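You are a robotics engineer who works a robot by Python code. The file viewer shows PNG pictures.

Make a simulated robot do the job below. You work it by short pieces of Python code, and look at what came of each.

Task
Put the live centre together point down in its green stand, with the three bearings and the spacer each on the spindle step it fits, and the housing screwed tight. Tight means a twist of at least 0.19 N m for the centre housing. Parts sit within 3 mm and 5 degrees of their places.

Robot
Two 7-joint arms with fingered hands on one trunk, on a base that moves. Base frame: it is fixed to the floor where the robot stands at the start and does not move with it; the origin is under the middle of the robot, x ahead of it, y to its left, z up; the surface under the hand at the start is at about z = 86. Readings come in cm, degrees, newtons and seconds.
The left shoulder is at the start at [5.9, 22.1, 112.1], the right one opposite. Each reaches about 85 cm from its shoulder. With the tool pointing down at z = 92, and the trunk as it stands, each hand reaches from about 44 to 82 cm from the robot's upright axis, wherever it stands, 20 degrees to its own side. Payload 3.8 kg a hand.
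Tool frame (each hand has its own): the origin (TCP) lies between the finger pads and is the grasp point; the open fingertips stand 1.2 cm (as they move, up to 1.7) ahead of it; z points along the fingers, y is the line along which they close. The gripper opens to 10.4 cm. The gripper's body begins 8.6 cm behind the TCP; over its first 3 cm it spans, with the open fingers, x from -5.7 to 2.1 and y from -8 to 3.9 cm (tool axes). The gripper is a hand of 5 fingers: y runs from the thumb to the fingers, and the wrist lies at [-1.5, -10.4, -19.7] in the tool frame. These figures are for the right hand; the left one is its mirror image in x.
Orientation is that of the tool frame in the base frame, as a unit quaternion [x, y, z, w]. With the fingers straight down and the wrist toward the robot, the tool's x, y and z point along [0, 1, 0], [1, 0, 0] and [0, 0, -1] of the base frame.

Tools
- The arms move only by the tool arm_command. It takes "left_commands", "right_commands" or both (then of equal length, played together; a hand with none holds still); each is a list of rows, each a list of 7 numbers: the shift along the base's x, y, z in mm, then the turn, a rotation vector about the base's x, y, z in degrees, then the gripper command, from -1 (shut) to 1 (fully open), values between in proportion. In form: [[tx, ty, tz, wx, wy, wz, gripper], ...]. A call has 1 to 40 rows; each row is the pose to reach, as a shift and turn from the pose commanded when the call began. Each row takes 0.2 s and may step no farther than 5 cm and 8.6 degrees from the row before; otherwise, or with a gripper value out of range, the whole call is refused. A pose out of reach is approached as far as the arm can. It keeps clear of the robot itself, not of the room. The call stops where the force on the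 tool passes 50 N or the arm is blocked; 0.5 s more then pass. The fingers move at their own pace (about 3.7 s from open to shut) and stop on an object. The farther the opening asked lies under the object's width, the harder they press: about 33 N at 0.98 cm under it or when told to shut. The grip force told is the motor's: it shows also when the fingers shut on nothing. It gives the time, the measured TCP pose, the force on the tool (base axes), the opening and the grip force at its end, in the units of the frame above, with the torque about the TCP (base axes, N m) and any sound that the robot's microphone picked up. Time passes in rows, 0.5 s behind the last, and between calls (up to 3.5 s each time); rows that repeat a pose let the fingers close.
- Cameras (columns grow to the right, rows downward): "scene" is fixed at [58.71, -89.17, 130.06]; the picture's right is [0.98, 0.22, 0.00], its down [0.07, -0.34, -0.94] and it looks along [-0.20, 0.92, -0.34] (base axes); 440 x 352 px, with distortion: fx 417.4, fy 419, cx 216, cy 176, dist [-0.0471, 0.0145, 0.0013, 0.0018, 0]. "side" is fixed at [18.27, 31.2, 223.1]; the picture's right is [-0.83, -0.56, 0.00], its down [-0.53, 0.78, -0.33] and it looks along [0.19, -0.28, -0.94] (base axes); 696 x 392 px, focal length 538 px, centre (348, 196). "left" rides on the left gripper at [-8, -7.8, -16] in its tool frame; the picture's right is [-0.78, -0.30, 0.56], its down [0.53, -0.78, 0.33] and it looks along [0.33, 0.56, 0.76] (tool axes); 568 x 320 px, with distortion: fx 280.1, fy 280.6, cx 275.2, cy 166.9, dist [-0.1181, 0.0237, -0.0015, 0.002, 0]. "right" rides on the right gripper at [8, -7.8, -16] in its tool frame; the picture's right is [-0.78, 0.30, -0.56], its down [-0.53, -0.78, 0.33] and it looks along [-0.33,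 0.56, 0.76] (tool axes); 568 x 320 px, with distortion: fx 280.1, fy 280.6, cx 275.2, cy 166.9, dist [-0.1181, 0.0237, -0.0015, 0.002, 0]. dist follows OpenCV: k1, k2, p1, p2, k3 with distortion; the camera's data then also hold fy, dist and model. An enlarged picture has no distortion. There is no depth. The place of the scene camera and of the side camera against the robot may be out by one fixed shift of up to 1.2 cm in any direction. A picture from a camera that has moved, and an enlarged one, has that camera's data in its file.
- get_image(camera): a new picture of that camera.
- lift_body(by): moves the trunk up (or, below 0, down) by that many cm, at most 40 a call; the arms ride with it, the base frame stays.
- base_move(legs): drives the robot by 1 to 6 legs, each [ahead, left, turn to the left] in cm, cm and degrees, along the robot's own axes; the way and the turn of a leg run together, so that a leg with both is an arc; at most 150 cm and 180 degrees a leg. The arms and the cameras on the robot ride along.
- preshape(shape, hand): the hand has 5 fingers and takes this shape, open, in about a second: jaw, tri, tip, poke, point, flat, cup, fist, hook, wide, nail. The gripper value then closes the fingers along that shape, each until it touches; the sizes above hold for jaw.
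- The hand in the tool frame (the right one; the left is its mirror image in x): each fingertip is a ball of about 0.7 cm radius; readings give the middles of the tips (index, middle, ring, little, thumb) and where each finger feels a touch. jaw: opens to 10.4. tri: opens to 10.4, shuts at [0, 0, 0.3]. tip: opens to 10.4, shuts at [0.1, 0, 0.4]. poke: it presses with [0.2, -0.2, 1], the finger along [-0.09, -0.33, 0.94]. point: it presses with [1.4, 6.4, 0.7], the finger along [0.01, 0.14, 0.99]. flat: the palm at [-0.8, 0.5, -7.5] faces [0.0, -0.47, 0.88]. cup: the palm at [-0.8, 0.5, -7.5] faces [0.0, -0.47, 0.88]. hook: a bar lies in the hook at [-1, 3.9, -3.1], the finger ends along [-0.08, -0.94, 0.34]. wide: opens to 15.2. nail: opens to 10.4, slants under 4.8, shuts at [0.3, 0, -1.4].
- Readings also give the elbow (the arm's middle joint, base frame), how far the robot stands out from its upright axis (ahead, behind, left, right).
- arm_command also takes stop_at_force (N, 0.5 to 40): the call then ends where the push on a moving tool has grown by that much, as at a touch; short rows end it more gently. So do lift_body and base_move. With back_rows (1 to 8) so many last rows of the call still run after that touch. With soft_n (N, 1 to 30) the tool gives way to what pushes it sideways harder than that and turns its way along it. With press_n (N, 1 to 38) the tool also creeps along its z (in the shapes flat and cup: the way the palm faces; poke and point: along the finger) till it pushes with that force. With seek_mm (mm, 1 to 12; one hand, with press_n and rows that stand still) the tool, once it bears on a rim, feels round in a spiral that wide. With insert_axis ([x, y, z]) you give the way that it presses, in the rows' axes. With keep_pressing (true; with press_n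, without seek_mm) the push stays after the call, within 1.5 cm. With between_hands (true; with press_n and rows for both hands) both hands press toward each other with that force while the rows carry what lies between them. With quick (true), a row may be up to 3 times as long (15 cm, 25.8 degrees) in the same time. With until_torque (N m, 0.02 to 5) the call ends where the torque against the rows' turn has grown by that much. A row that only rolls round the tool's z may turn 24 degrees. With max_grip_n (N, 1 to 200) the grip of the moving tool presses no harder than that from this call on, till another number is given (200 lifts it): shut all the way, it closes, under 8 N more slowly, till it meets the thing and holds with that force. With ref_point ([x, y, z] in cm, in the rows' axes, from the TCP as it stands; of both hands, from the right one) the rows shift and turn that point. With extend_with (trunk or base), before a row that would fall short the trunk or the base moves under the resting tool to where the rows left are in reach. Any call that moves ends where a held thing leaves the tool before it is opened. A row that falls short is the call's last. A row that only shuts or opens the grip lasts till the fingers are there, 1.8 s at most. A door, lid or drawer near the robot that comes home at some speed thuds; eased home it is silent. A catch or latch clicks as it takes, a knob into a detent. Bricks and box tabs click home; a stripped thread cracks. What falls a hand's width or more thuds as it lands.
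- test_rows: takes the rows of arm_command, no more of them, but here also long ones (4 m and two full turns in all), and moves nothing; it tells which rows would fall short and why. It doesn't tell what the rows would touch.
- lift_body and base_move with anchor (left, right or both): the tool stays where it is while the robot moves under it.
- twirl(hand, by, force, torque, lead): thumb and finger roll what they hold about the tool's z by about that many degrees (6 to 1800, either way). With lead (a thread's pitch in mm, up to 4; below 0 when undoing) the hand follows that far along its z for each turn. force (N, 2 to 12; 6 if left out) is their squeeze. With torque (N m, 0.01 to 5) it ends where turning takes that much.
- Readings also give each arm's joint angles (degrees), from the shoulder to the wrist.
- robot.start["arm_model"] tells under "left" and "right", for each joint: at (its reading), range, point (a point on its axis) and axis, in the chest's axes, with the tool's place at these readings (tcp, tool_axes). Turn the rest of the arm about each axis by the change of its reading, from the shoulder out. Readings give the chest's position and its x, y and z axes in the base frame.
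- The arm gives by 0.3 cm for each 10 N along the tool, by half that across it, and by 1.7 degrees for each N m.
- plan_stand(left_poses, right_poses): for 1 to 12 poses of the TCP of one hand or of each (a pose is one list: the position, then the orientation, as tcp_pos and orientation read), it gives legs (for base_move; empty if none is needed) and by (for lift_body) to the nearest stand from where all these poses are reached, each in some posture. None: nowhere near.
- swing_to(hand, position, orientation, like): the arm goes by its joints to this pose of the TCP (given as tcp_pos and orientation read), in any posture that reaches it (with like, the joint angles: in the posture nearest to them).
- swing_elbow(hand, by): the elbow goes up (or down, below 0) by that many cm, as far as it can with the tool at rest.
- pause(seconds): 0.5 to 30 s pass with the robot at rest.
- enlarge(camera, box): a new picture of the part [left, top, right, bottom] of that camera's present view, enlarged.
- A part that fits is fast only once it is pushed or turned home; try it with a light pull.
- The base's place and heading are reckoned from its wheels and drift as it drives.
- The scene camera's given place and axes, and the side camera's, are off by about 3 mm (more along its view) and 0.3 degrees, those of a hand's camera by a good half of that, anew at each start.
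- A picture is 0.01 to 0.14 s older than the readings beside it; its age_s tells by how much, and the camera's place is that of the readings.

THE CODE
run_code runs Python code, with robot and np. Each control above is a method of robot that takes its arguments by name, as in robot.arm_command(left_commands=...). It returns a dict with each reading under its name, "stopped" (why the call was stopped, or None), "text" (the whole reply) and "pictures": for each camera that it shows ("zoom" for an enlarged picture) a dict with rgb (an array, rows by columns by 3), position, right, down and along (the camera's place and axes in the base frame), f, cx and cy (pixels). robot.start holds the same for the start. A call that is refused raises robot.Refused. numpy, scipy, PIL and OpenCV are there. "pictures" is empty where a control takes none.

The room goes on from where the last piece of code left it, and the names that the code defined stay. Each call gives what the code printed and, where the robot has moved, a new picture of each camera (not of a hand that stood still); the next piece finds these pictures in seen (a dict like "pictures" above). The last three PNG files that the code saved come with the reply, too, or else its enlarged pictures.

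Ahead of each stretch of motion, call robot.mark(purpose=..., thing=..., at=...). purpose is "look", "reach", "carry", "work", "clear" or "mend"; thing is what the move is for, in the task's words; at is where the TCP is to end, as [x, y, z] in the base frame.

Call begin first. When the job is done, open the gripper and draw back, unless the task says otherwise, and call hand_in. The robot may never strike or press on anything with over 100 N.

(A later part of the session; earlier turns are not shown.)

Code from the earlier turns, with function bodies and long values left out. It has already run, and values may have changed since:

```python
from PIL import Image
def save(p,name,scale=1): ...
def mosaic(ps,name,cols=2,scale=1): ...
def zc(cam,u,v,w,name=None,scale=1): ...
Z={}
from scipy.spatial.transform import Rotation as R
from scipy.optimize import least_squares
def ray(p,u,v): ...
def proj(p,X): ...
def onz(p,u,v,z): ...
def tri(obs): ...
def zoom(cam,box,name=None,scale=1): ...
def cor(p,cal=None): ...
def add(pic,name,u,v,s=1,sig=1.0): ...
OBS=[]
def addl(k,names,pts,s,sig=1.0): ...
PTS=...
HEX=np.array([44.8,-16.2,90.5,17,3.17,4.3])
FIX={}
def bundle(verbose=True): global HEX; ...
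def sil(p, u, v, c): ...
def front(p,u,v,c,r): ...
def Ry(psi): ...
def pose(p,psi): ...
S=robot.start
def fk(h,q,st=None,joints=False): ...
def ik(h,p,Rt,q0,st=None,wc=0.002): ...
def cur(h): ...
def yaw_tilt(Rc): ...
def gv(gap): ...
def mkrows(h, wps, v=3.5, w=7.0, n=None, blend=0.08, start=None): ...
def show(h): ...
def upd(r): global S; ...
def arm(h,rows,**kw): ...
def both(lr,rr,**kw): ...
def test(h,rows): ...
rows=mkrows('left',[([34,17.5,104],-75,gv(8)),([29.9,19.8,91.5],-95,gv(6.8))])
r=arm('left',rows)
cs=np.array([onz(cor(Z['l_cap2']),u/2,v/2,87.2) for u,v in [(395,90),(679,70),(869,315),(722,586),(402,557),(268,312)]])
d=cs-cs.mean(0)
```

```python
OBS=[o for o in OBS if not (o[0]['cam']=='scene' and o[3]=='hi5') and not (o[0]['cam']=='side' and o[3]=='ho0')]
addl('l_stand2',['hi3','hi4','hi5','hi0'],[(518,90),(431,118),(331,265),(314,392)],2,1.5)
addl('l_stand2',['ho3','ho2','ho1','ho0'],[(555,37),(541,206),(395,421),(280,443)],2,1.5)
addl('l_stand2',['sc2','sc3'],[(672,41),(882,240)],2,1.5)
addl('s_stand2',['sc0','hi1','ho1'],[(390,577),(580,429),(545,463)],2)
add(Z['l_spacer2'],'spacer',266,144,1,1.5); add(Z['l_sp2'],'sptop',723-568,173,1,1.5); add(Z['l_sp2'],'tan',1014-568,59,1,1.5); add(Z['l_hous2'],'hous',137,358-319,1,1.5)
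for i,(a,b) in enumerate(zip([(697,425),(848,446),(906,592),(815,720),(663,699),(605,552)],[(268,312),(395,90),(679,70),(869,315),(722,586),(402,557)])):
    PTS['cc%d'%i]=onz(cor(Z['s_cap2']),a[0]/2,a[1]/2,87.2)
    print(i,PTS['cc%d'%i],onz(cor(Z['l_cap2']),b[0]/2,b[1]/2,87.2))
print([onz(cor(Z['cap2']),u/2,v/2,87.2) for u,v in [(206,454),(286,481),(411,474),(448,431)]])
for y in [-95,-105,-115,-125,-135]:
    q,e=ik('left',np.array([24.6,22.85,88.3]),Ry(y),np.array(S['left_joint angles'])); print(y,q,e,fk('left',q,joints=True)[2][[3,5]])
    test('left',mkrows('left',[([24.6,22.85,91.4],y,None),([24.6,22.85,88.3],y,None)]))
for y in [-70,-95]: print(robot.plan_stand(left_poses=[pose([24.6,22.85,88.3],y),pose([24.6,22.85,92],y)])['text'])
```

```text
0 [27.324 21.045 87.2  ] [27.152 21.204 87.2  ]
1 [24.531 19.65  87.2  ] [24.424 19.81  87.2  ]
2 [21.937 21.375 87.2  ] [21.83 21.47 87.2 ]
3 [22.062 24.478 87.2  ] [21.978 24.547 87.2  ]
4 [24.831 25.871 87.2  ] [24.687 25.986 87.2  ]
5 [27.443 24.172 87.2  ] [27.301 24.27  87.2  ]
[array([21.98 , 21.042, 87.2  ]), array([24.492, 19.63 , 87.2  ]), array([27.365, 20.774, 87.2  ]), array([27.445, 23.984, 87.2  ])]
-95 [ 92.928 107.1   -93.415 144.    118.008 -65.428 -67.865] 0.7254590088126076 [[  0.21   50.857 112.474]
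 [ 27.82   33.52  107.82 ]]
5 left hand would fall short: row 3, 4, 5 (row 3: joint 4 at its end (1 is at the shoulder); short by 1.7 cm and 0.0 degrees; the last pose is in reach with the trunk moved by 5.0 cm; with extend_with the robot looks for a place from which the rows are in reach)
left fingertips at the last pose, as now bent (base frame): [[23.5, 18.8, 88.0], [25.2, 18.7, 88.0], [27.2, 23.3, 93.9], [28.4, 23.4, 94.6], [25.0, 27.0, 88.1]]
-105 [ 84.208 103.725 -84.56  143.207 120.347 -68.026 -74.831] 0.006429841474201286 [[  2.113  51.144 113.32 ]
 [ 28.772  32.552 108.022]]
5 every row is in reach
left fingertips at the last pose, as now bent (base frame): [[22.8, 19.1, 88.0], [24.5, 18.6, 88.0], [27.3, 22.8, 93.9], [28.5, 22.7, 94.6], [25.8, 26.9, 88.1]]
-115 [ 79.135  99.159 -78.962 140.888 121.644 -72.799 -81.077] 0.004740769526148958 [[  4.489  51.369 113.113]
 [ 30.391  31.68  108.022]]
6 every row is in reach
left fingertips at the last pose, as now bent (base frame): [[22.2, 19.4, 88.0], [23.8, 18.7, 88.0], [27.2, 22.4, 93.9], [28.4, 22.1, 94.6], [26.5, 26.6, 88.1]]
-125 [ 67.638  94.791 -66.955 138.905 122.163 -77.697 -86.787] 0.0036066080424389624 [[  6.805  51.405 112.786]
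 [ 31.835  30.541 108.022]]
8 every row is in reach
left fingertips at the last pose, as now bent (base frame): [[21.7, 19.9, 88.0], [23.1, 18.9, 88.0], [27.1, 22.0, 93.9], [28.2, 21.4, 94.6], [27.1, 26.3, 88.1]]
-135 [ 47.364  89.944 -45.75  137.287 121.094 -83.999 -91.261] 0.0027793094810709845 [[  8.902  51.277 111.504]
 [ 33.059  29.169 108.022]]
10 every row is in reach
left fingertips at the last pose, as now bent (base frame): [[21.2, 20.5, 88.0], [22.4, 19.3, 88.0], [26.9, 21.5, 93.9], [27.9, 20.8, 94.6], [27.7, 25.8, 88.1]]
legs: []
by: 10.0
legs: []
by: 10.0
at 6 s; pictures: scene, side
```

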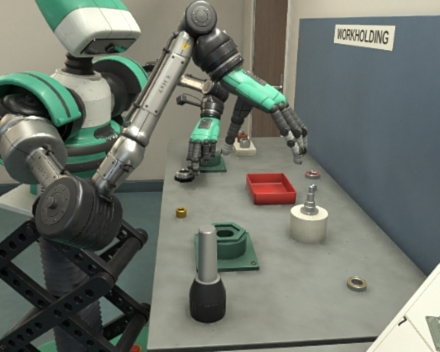

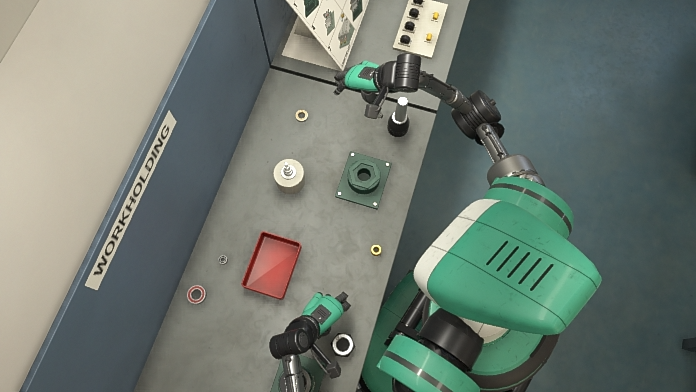

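```python
for i,(a,b) in enumerate(zip([(697,425),(848,446),(906,592),(815,720),(663,699),(605,552)],[(268,312),(395,90),(679,70),(869,315),(722,586),(402,557)])):
    add(Z['s_cap2'],'cc%d'%i,a[0],a[1],2); add(Z['l_cap2'],'cc%d'%i,b[0],b[1],2,2)
add(Z['cap2'],'cc2',206,454,2); add(Z['cap2'],'cc5',448,431,2); add(Z['cap2'],'cc0',411,474,2)
EXTRA=[lambda P,h:[(P['cc%d'%i][2]-P['cc0'][2])/.02 for i in range(1,6)]+[(P['sc%d'%i][2]-P['sc0'][2])/.02 for i in range(1,4)]]
bundle()
cs=np.array([PTS['cc%d'%i] for i in range(6)]); print(cs.mean(0)); d=cs-cs.mean(0); print(np.linalg.norm(d,axis=1),np.degrees(np.arctan2(d[:,1],d[:,0]))%60)
from PIL import ImageDraw
def circ(c,r,n=72,Rm=None):
    a=np.linspace(0,2*np.pi,n,endpoint=False); P=np.c_[r*np.cos(a),r*np.sin(a),0*a]
    if Rm is not None: P=Rm.apply(P)
    return np.array(c)+P
def tipsW(h):
    p,Rc=cur(h); return p+Rc.apply(np.array(S[h+'_fingertips']))
def ball(pic,c,r=.7):
    q=cor(pic); d=c-q['position']; d/=np.linalg.norm(d); a=np.cross(d,[0.1,0.2,1]); a/=np.linalg.norm(a); b=np.cross(d,a); t=np.linspace(0,2*np.pi,30,endpoint=False)
    return c+r*(np.outer(np.cos(t),a)+np.outer(np.sin(t),b))
def overlay(pic,sets,name=None,scale=2,gamma=1):
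    a=np.array(pic['rgb']).astype(float)
    im=Image.fromarray((255*(a/255)**gamma).astype(np.uint8)); im=im.resize((int(im.width*scale),int(im.height*scale)),Image.LANCZOS); d=ImageDraw.Draw(im)
    cols=['red','cyan','yellow','magenta','lime','orange','blue','white']
    for i,P in enumerate(sets):
        for u,v in proj(cor(pic),P)*scale: d.ellipse([u-1.5,v-1.5,u+.5,v+.5],fill=cols[i%8])
    if name: im.save(name)
    return np.array(im)
Z['l_tips']=zc('left',285,228,250)
tw=tipsW('left')
overlay(Z['l_tips'],[ball(Z['l_tips'],tw[i]) for i in (0,1,4)],'a.png',gamma=.7)
overlay(Z['cap2'],[ball(Z['cap2'],tw[i]) for i in (0,1,4)]+[ball(Z['cap2'],tipsW('right')[4])],'b.png',gamma=.7);
```

```text
rms 0.34771648575761066
scene [ 0.034  0.004  0.102 -0.098  0.227  0.059]
side [ 0.064 -0.064 -0.004  0.07   0.067 -0.234]
right [-0.004  0.059 -0.18  -0.074  0.001 -0.002]
left [-0.098  0.024  0.29  -0.044 -0.098 -0.005]
shift [ 0.094 -0.596  0.085]
hex [ 44.602 -16.219  90.986  16.795   3.153   4.255] [0.051 0.074 0.123 0.111 0.01  0.011]
sptop [61.068 -4.976 97.622] [0.061 0.062 0.124]
tan [ 70.014 -22.57   86.772] [0.078 0.092 0.138]
small [62.221 22.73  87.008] [0.061 0.047 0.16 ]
red [62.138 33.476 87.044] [0.067 0.057 0.166]
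spacer [30.954 -1.557 87.714] [0.046 0.065 0.126]
cap [29.858 19.898 88.528] [0.049 0.052 0.146]
hous [ 45.553 -34.978 101.063] [0.078 0.106 0.124]
sc0 [47.654 -9.038 87.258] [0.054 0.071 0.128]
sc1 [ 51.122 -20.53   87.257] [0.061 0.087 0.129]
sc2 [ 41.563 -23.406  87.258] [0.064 0.094 0.129]
sc3 [ 38.1   -11.933  87.26 ] [0.052 0.075 0.128]
cc0 [27.266 21.147 87.075] [0.046 0.045 0.142]
cc1 [24.49  19.747 87.073] [0.051 0.05  0.143]
cc2 [21.88  21.447 87.074] [0.052 0.046 0.142]
cc3 [22.024 24.551 87.075] [0.054 0.042 0.143]
cc4 [24.772 25.977 87.074] [0.049 0.039 0.143]
cc5 [27.391 24.263 87.079] [0.045 0.041 0.143]
[24.637 22.855 87.075]
[3.135 3.112 3.096 3.115 3.124 3.093] [26.989 27.289 27.055 27.026 27.535 27.079]
at 6 s; pictures: a.png, b.png
```

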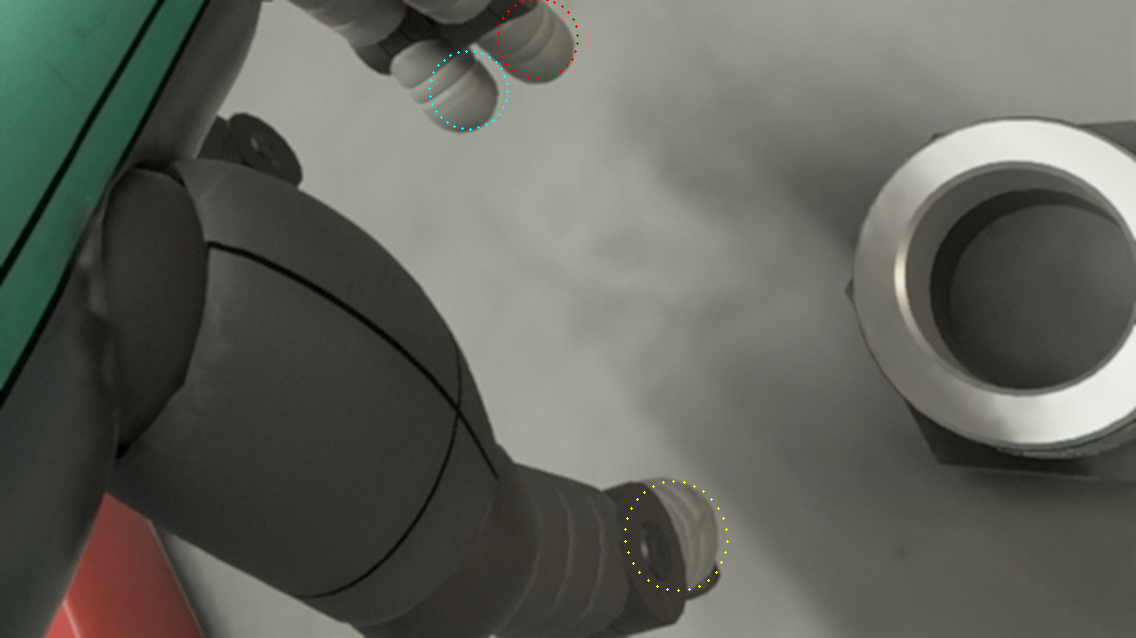

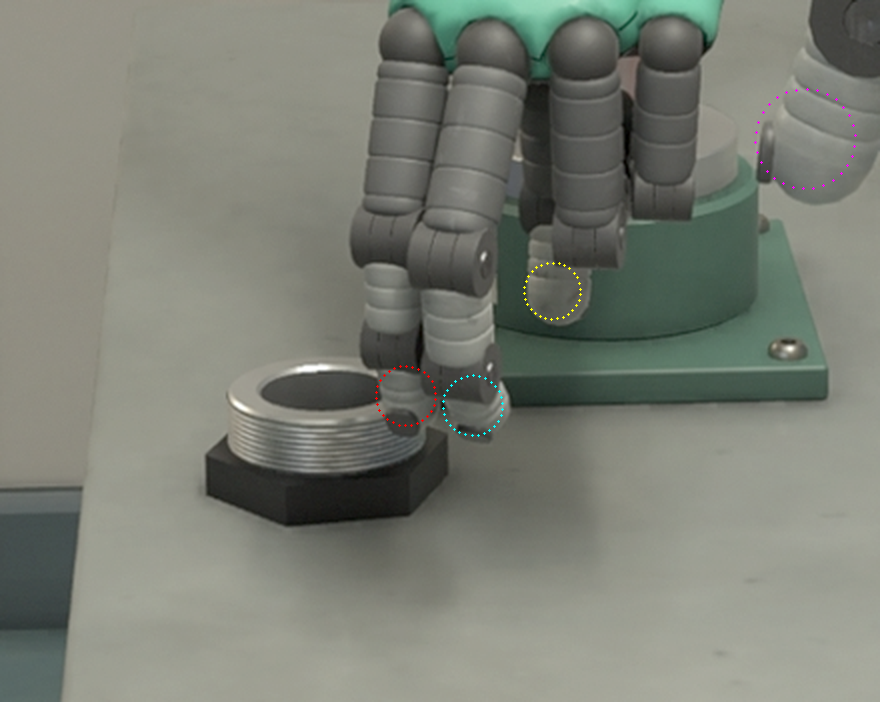

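```python
FIX.update({'L0':tw[0],'L1':tw[1],'L4':tw[4],'R4':tipsW('right')[4]})
add(Z['l_tips'],'L0',535,44,2,1.5); add(Z['l_tips'],'L1',459,94,2,1.5); add(Z['l_tips'],'L4',665,537,2,3)
add(Z['cap2'],'L4',559,294,2,1.2); add(Z['cap2'],'R4',821,150,2,2); add(Z['cap2'],'L1',480,407,2,1.5)
bundle()
cs=np.array([PTS['cc%d'%i] for i in range(6)]); CC=cs.mean(0); print(CC)
```

```text
rms 0.43694178612575363
scene [ 0.005  0.025  0.019 -0.147  0.314 -0.004]
side [ 0.045 -0.051 -0.099  0.062  0.019 -0.151]
right [ 0.043  0.129 -0.314 -0.106  0.045  0.014]
left [-0.012 -0.047  0.174 -0.083 -0.137  0.129]
shift [-0.131 -0.703  0.262]
hex [ 44.489 -16.271  91.032  16.741   3.157   4.261] [0.035 0.055 0.04  0.107 0.009 0.01 ]
sptop [60.969 -5.041 97.717] [0.046 0.049 0.05 ]
tan [ 69.937 -22.651  86.844] [0.061 0.076 0.067]
small [62.194 22.698 87.037] [0.055 0.043 0.089]
red [62.117 33.485 87.095] [0.062 0.054 0.091]
spacer [30.844 -1.583 87.723] [0.033 0.048 0.044]
cap [29.761 19.914 88.534] [0.04  0.047 0.066]
hous [ 45.395 -35.052 101.128] [0.054 0.085 0.054]
sc0 [47.556 -9.086 87.292] [0.043 0.057 0.051]
sc1 [ 51.015 -20.586  87.292] [0.045 0.068 0.051]
sc2 [ 41.44  -23.465  87.291] [0.049 0.075 0.053]
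sc3 [ 37.987 -11.971  87.293] [0.038 0.057 0.052]
cc0 [27.171 21.173 87.064] [0.036 0.038 0.051]
cc1 [24.389 19.774 87.062] [0.041 0.042 0.055]
cc2 [21.772 21.481 87.062] [0.038 0.038 0.052]
cc3 [21.921 24.595 87.064] [0.04  0.036 0.055]
cc4 [24.678 26.022 87.063] [0.039 0.034 0.055]
cc5 [27.3   24.298 87.069] [0.035 0.035 0.053]
 big left L1 [ 2.237 -0.124]
[24.538 22.89  87.064]
at 6 s; pictures: none, as the robot has not moved
```

```python
robot.mark(purpose='reach',thing='hex cap of the live centre',at=[24.54,22.89,88.4])
rows=mkrows('left',[([24.54,22.89,91.0],-120,None),([24.54,22.89,88.4],-120,None)],v=1.5,w=5)
r=arm('left',rows)
Z['l_a']=zc('left',280,225,250); Z['c_a']=zc('scene',186,168,74)
tw=tipsW('left')
overlay(Z['l_a'],[circ([24.54,22.89,88.53],2.4)]+[ball(Z['l_a'],tw[i]) for i in (0,1,4)],'a.png',gamma=.7)
overlay(Z['c_a'],[circ([24.54,22.89,88.53],2.4)]+[ball(Z['c_a'],tw[i]) for i in (0,1,4)],'b.png',gamma=.7);
```

```text
left t 7.8 pos [24.66 22.9  88.4 ] yaw -120.02 tilt [-0.059 -0.221 -0.   ] F [0.8, -0.6, 0.2] T [0.02, 0.01, 0.01] gap 6.98 gf 0.1 stopped None
  tips [[-0.78, 4.1, 0.37], [0.88, 4.08, 0.44], [2.51, -0.7, -5.55], [3.69, -0.93, -6.17], [-0.01, -4.25, 0.33]] q [62.7, 97.8, -62.5, 140.0, 123.2, -73.8, -84.8] elbow [5.67, 51.4, 114.23]
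  | left joints allow a turn about the tool's z of: [110.0, -10.0]
at 8 s; pictures: scene, left, side, a.png, b.png
```

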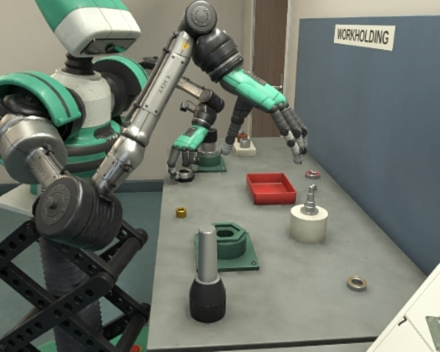

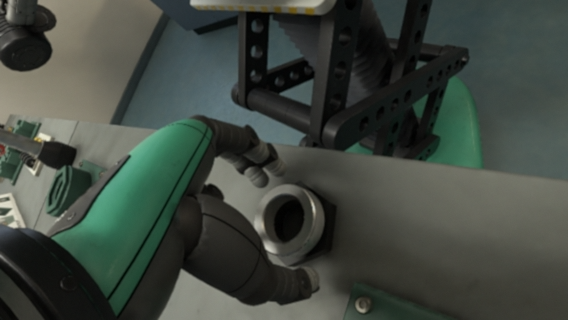

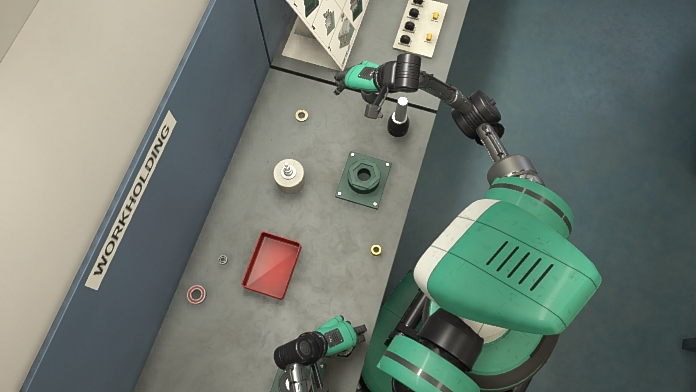

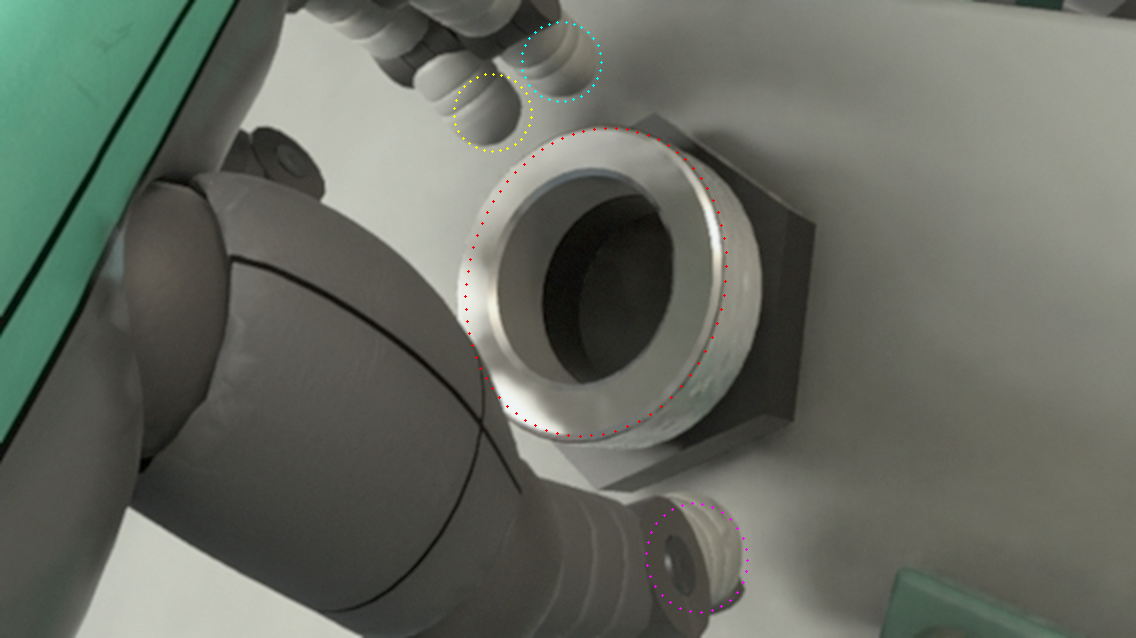

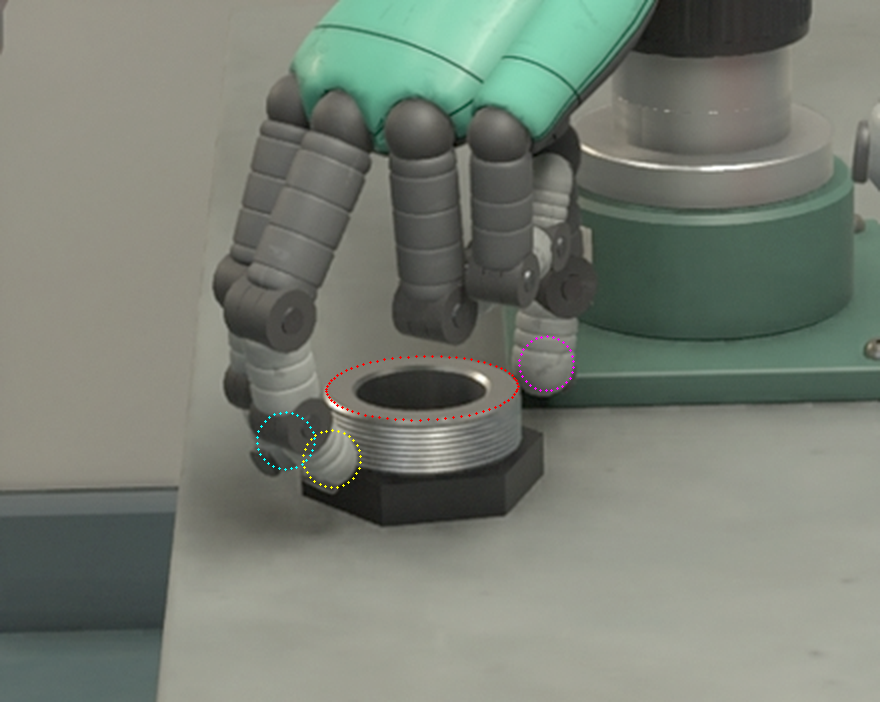

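```python
r=arm('left',[[0,0,0,0,0,0,-1]],max_grip_n=15)
Z['l_a']=zc('left',280,225,250); Z['c_a']=zc('scene',186,168,74)
tw=tipsW('left')
overlay(Z['l_a'],[circ([24.54,22.89,88.53],2.4)]+[ball(Z['l_a'],tw[i]) for i in (0,1,4)],'a.png',gamma=.7)
overlay(Z['c_a'],[circ([24.54,22.89,88.53],2.4)]+[ball(Z['c_a'],tw[i]) for i in (0,1,4)],'b.png',gamma=.7);
```

```text
left t 10.7 pos [24.7  22.76 88.47] yaw -120.02 tilt [-0.059 -0.221 -0.   ] F [0.5, 0.2, 0.2] T [0.02, -0.03, 0.01] gap 4.11 gf 14.7 stopped None
  tips [[-0.88, 2.77, 0.38], [0.77, 2.72, 0.31], [2.5, -0.62, -6.46], [3.67, -0.56, -7.05], [0.08, -2.91, 0.31]] q [62.8, 97.8, -62.4, 140.0, 123.3, -73.9, -84.8] elbow [5.67, 51.4, 114.23]
  | left_mean force: [0.06, 0.03, -0.05]
  | left_touch: [[-0.77, 2.31, 0.35], [0.54, 2.2, 0.31], -, -, [-0.02, -2.39, 0.3]]
  | right_mean force: [-0.09, 0.02, 0.13]
  | left joints allow a turn about the tool's z of: [110.0, -10.0]
at 11 s; pictures: scene, left, side, a.png, b.png
```

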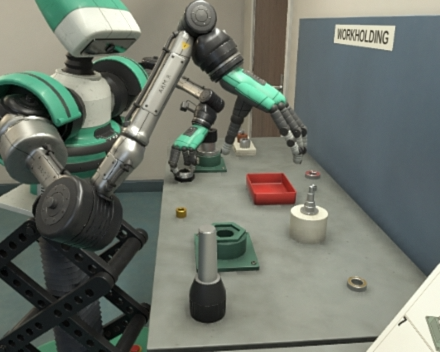

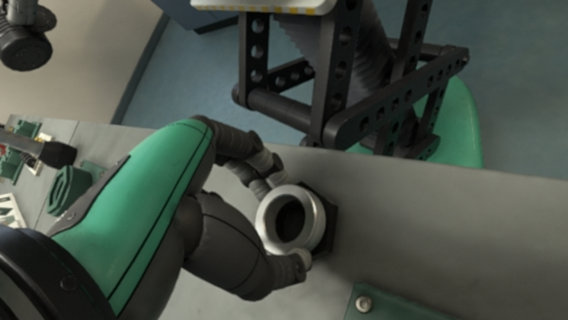

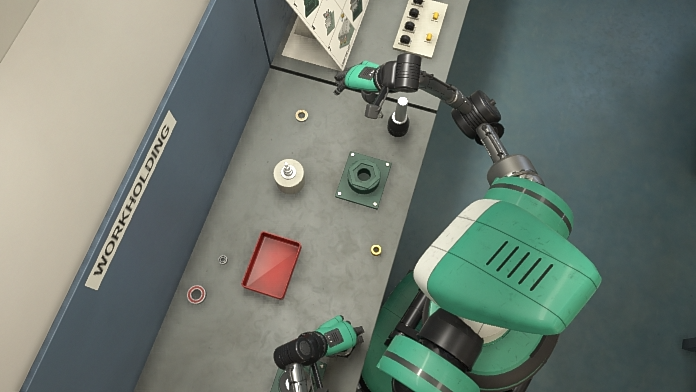

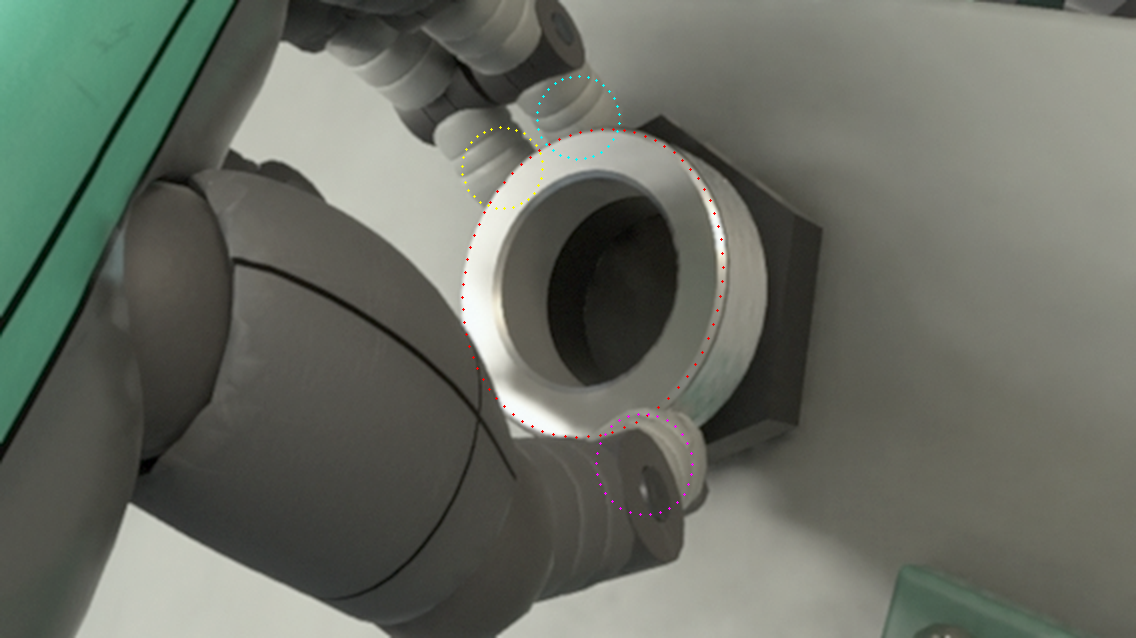

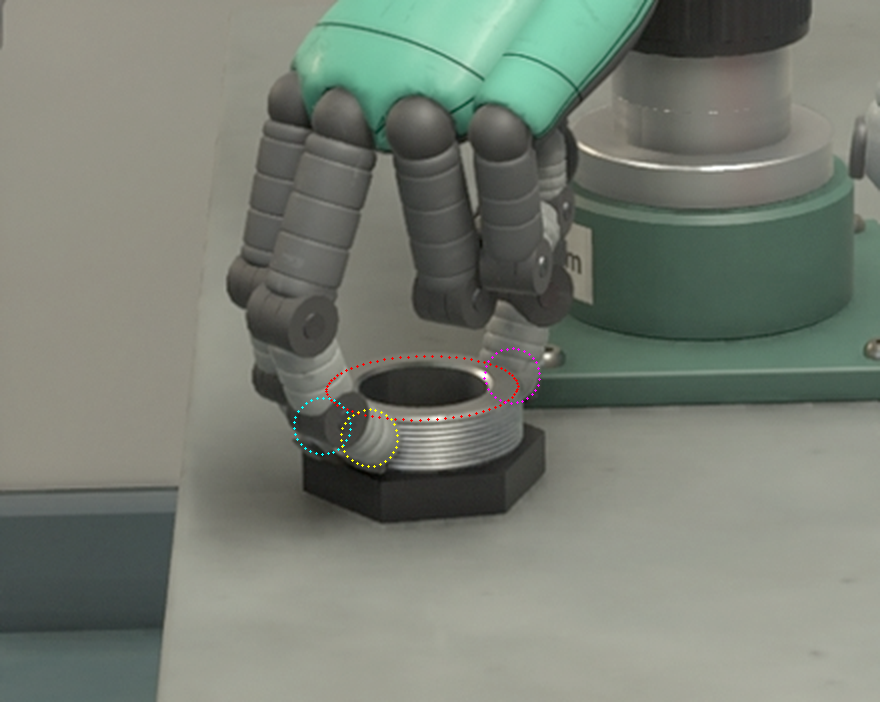

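```python
ST=[44.49,-16.27]
rows=mkrows('left',[([25.5,22.3,93.5],-118,None),([37,5,97],-95,None),(ST+[97],-70.4,None),(ST+[94.0],-70.4,None)],v=3,w=6)
t=test('left',rows)
if 'every row' in t['text']:
    robot.mark(purpose='carry',thing='hex cap into the green stand',at=ST+[93.0])
    r=arm('left',rows)
    Z['l_a']=zc('left',300,225,220,'a.png',2); Z['c_a']=zc('scene',228,228,74,'b.png',2)
```

```text
23 every row is in reach
left fingertips at the last pose, as now bent (base frame): [[44.5, -19.1, 93.6], [46.1, -18.4, 93.7], [46.6, -14.8, 100.5], [47.7, -14.4, 101.0], [43.4, -13.4, 93.7]]
left t 15.8 pos [ 44.43 -16.3   94.07] yaw -70.55 tilt [0.094 0.132 0.   ] F [-1.4, -0.2, -3.1] T [0.0, -0.02, 0.03] gap 4.03 gf 15.4 stopped None
  tips [[-0.92, 2.74, 0.32], [0.86, 2.64, 0.31], [2.51, -0.45, -6.47], [3.67, -0.56, -7.05], [-0.06, -2.92, 0.37]] q [91.0, 12.5, -78.2, 95.6, 75.0, -64.4, 12.1] elbow [34.63, 25.51, 108.14]
  | left_touch: [[-0.92, 2.26, 0.42], [0.65, 2.22, 0.29], -, -, [-0.11, -2.41, 0.31]]
  | left joints allow a turn about the tool's z of: [90.0, -120.0]
at 16 s; pictures: scene, left, side, a.png, b.png
```

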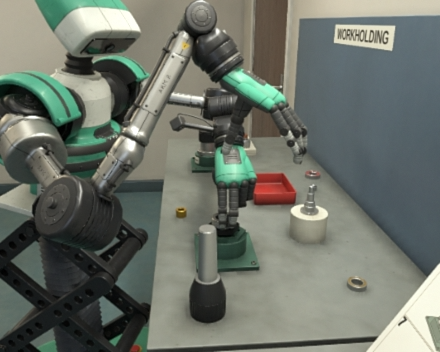

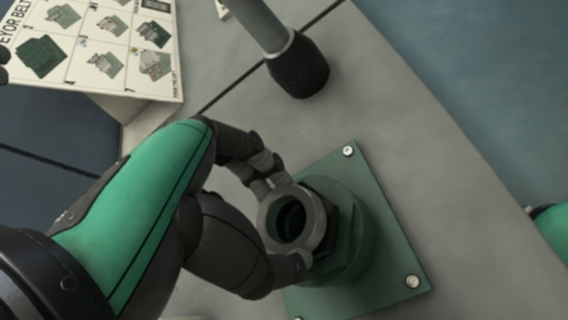

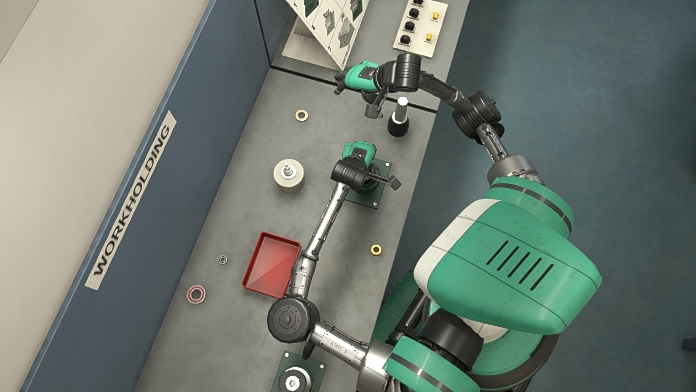

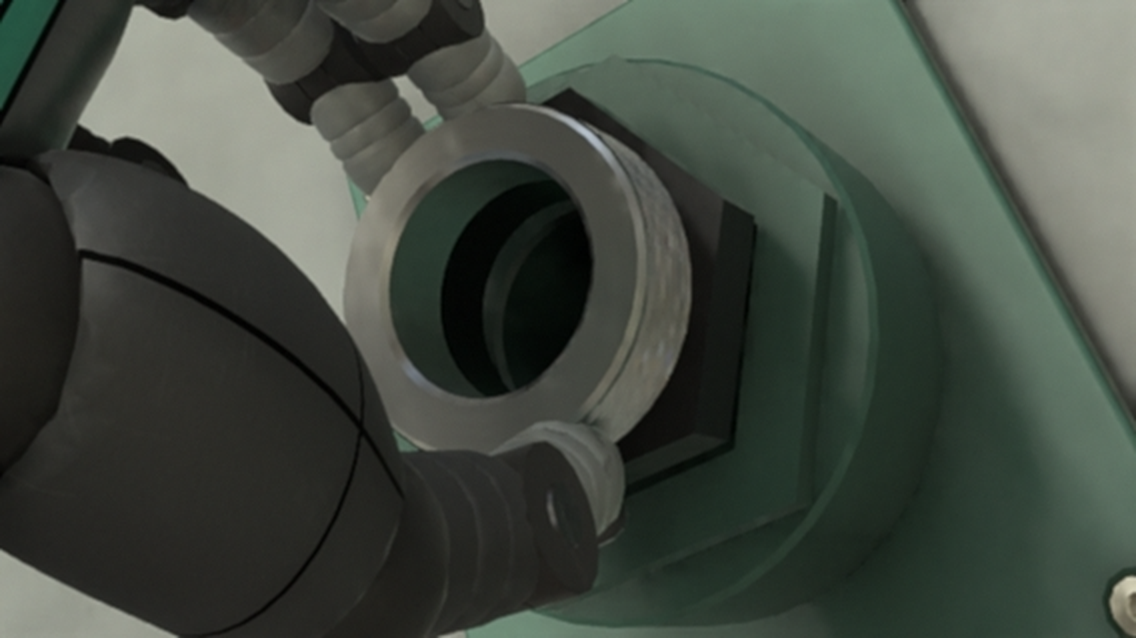

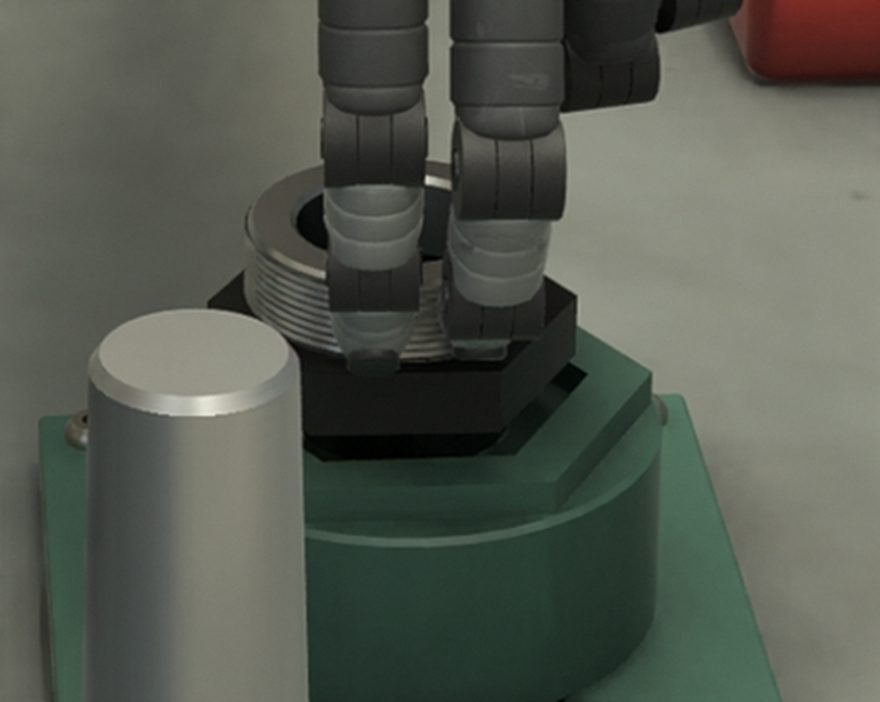

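```python
def hexpts(c,r,yaw,Rm=None):
    a=np.radians(yaw+60*np.arange(6)); P=np.c_[r*np.cos(a),r*np.sin(a),0*a]
    if Rm is not None: P=Rm.apply(P)
    return np.array(c)+P
def poly(P,n=12): return np.vstack([np.linspace(P[i],P[(i+1)%len(P)],n,endpoint=False) for i in range(len(P))])
HI=hexpts(HEX[:3],HEX[4],HEX[3]); HO=hexpts(HEX[:3],HEX[5],HEX[3]); SC=np.array([PTS['sc%d'%i] for i in range(4)])
Z['l_b']=zc('left',360,218,290)
overlay(Z['l_b'],[poly(HI),poly(HO),SC],'a.png',scale=2.5,gamma=.6)
overlay(Z['l_a'],[],'b.png',scale=2.5,gamma=.5)
overlay(Z['c_a'],[poly(HI),poly(HO),SC],'c.png',scale=2.5,gamma=.5);
print(proj(cor(Z['l_b']),SC)*2.5, proj(cor(Z['l_a']),HO)*2.5, proj(cor(Z['l_a']),HI)*2.5)
```

```text
[[382.201 861.759]
 [227.612 291.974]
 [603.255  71.032]
 [914.089 673.409]] [[ 450.842  528.792]
 [ 664.615  761.844]
 [ 987.635  625.842]
 [1023.514  237.156]
 [ 762.593   65.197]
 [ 507.535  214.653]] [[516.125 495.546]
 [678.627 662.212]
 [909.901 559.265]
 [939.448 279.967]
 [751.118 146.784]
 [556.891 256.924]]
at 16 s; pictures: a.png, b.png, c.png
```

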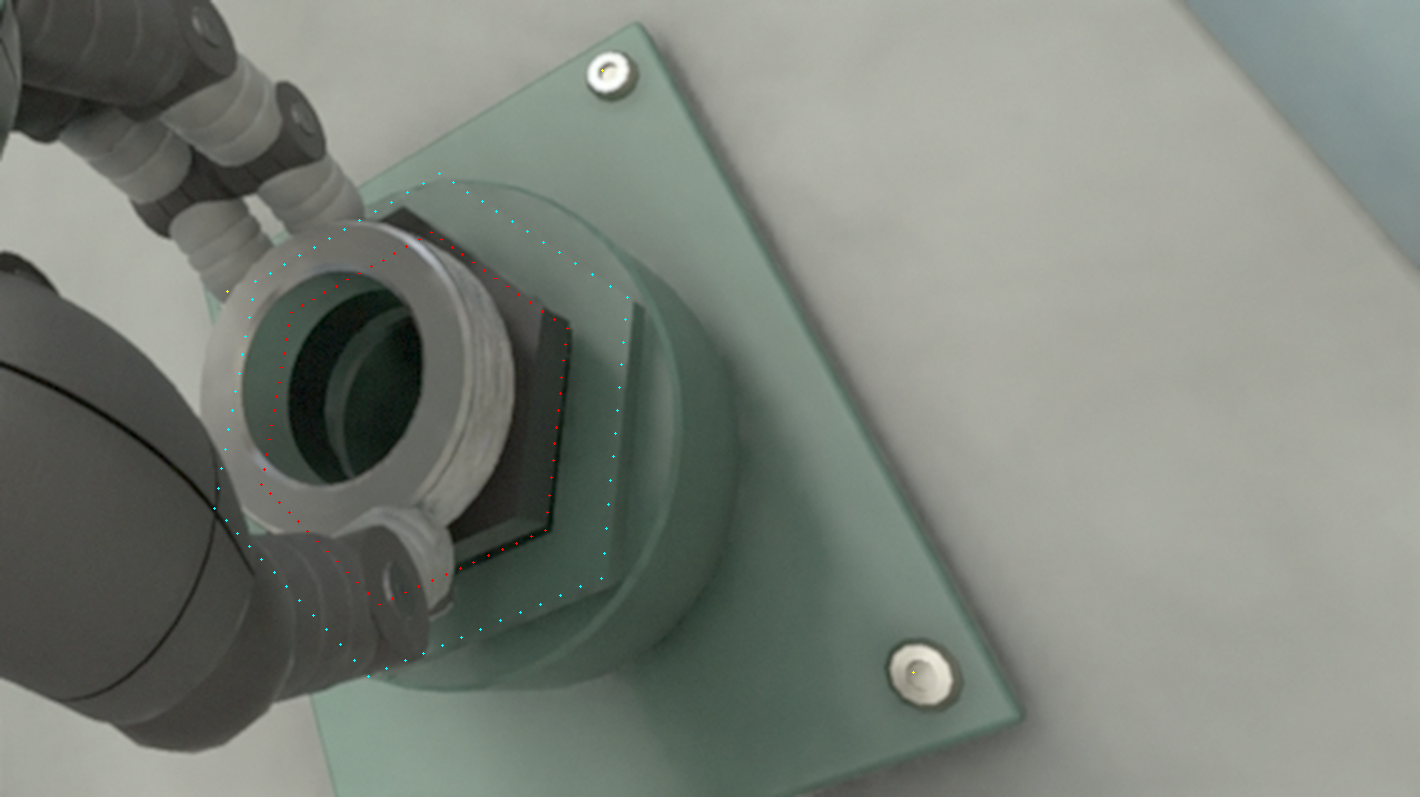

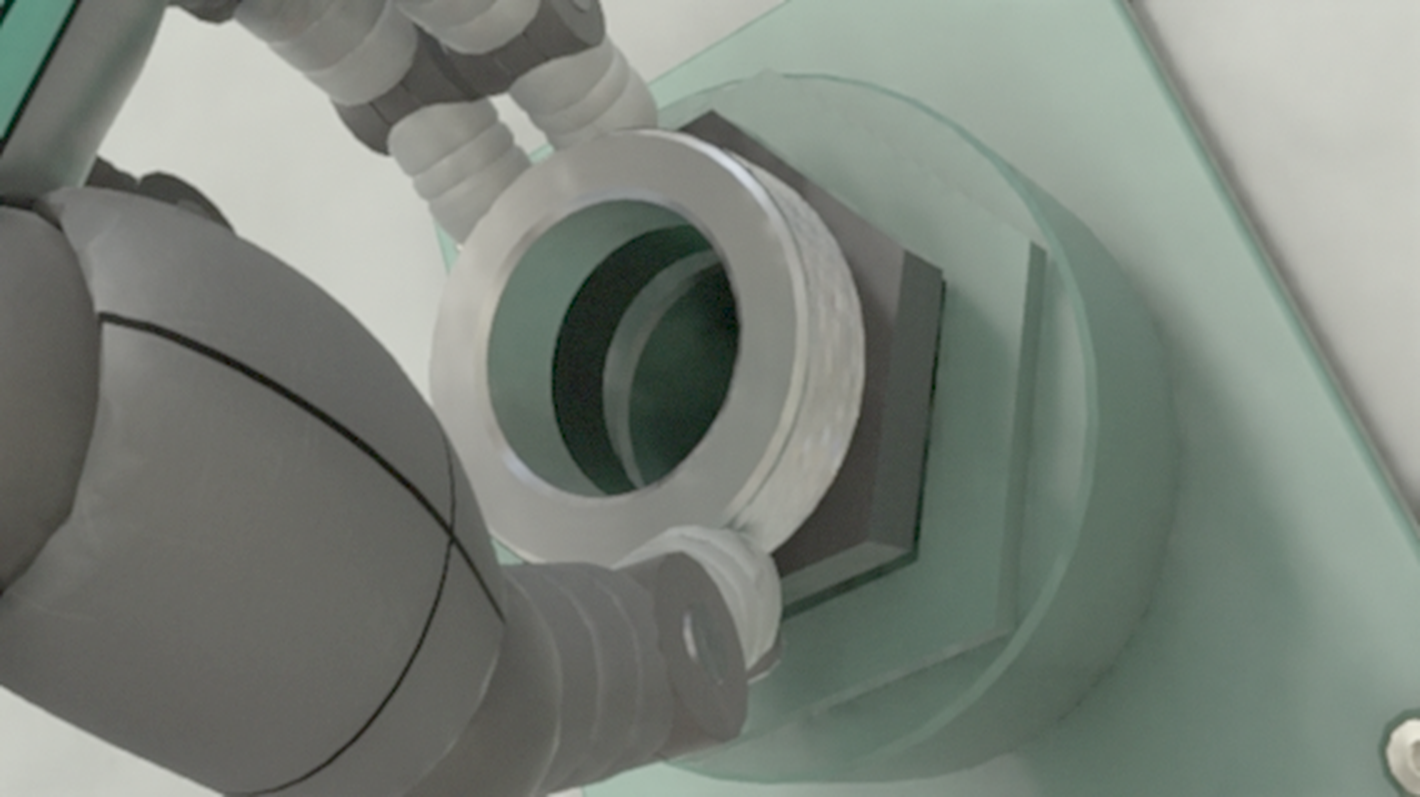

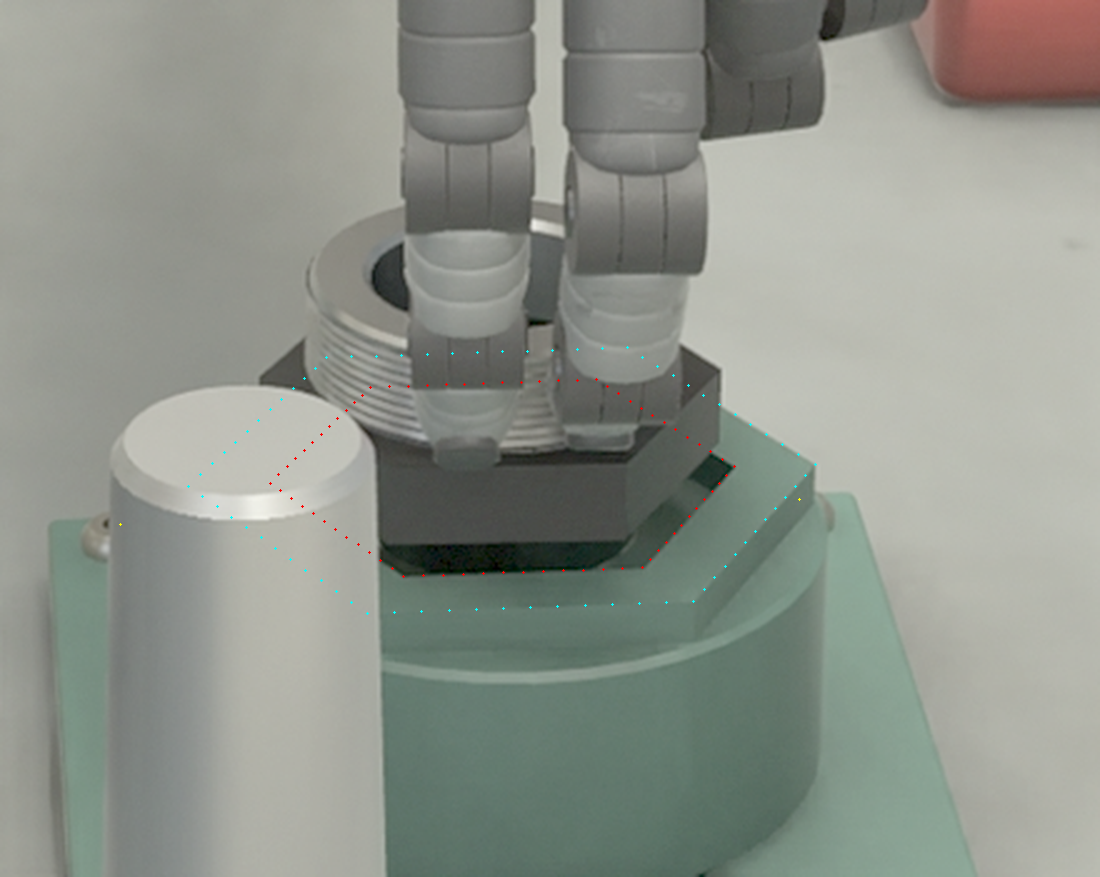

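```python
def adj(p,d):
    q=cor(p); q['position']=q['position']+d[:3]; Rm=R.from_rotvec(np.radians(d[3:]))
    for k in('right','down','along'): q[k]=Rm.apply(q[k])
    return q
def camfix(obs):
    f=lambda d: np.r_[np.concatenate([(proj(adj(p,d),X)[0]-np.array(uv)/s)/.7 for p,X,uv,s in obs]),d[:3]/.1,d[3:]/.15]
    s=least_squares(f,np.zeros(6)); print('camfix',s.x,np.abs(s.fun).max()); return s.x
d=camfix([(Z['l_b'],SC[2],(608,73),2.5),(Z['l_b'],SC[3],(921,676),2.5),(Z['l_b'],HO[3],(634,301),2.5),(Z['l_a'],HO[3],(1031,240),2.5),(Z['l_a'],HO[4],(768,68),2.5),(Z['l_a'],HI[3],(946,281),2.5),(Z['l_a'],HI[2],(917,560),2.5)])
la=adj(Z['l_a'],d); ca=cor(Z['c_a'])
ob=[(la,3,1,905,248),(la,3,0,942,269),(la,2,1,868,540),(la,2,0,912,548),(la,4,1,712,109),(ca,0,1,720,370),(ca,0,0,718,444),(ca,5,1,628,461),(ca,5,0,626,540),(ca,3,1,260,379)]
def f(x):
    Rm=R.from_rotvec(np.radians([x[4],x[5],0])); B=hexpts(x[:3],x[6],x[3],Rm); up=Rm.apply([0,0,x[7]])
    return np.concatenate([proj(p,B[i]+t*up)[0]-np.array([u,v])/2.5 for p,i,t,u,v in ob])
s=least_squares(f,[44.5,-16.3,91.5,17,0,0,3.1,1.2]); print(s.x,s.fun,np.sqrt(np.diag(np.linalg.inv(s.jac.T@s.jac)))*.6); print(HEX)
```

```text
camfix [ 0.046 -0.006  0.029 -0.062 -0.064 -0.014] 0.9809513593236424
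[ 44.315 -16.355  91.446  16.051  -0.863   0.134   3.105   1.123] [-0.63  -0.067  0.313  0.051  0.447 -0.065 -0.088  0.29  -0.403 -0.082  0.213 -0.335  0.146  0.116 -0.458  0.476 -0.381 -0.27   0.141  0.216] [0.01  0.013 0.017 0.189 0.331 0.27  0.007 0.019]
[ 44.489 -16.271  91.032  16.741   3.157   4.261]
at 16 s; pictures: none, as the robot has not moved
```

```python
g=-1
rows=[[1.74,.5,-.5,.7,-.1,.7,g],[1.74,.5,-2,.7,-.1,.7,g]]+[[1.74,.5,-z,.7,-.1,.7,g] for z in (4,6,8,9.5,10.5,11.5,12.5)]
r=arm('left',rows,stop_at_force=7)
Z['l_a']=zc('left',300,225,220); Z['c_a']=zc('scene',228,228,74)
CT=hexpts([44.489,-16.271,91.032-.6+1.15],3.105,HEX[3])
overlay(Z['l_a'],[poly(CT)],'a.png',scale=2.5,gamma=.5)
overlay(Z['c_a'],[poly(CT)],'b.png',scale=2.5,gamma=.5);
```

```text
left t 17.8 pos [ 44.68 -16.22  92.94] yaw -69.60 tilt [ 0.625 -0.237 -0.002] F [0.1, 0.2, -0.8] T [-0.04, -0.02, 0.02] gap 4.03 gf 15.6 stopped None
  tips [[-0.92, 2.74, 0.32], [0.86, 2.64, 0.31], [2.51, -0.45, -6.47], [3.67, -0.56, -7.05], [-0.06, -2.92, 0.37]] q [90.3, 12.5, -79.2, 95.8, 73.2, -64.0, 13.3] elbow [34.81, 25.71, 107.64]
  | left_touch: [[-0.84, 2.28, 0.39], [0.59, 2.24, 0.29], -, -, [-0.06, -2.34, 0.32]]
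  | left joints allow a turn about the tool's z of: [90.0, -120.0]
at 18 s; pictures: scene, left, side, a.png, b.png
```

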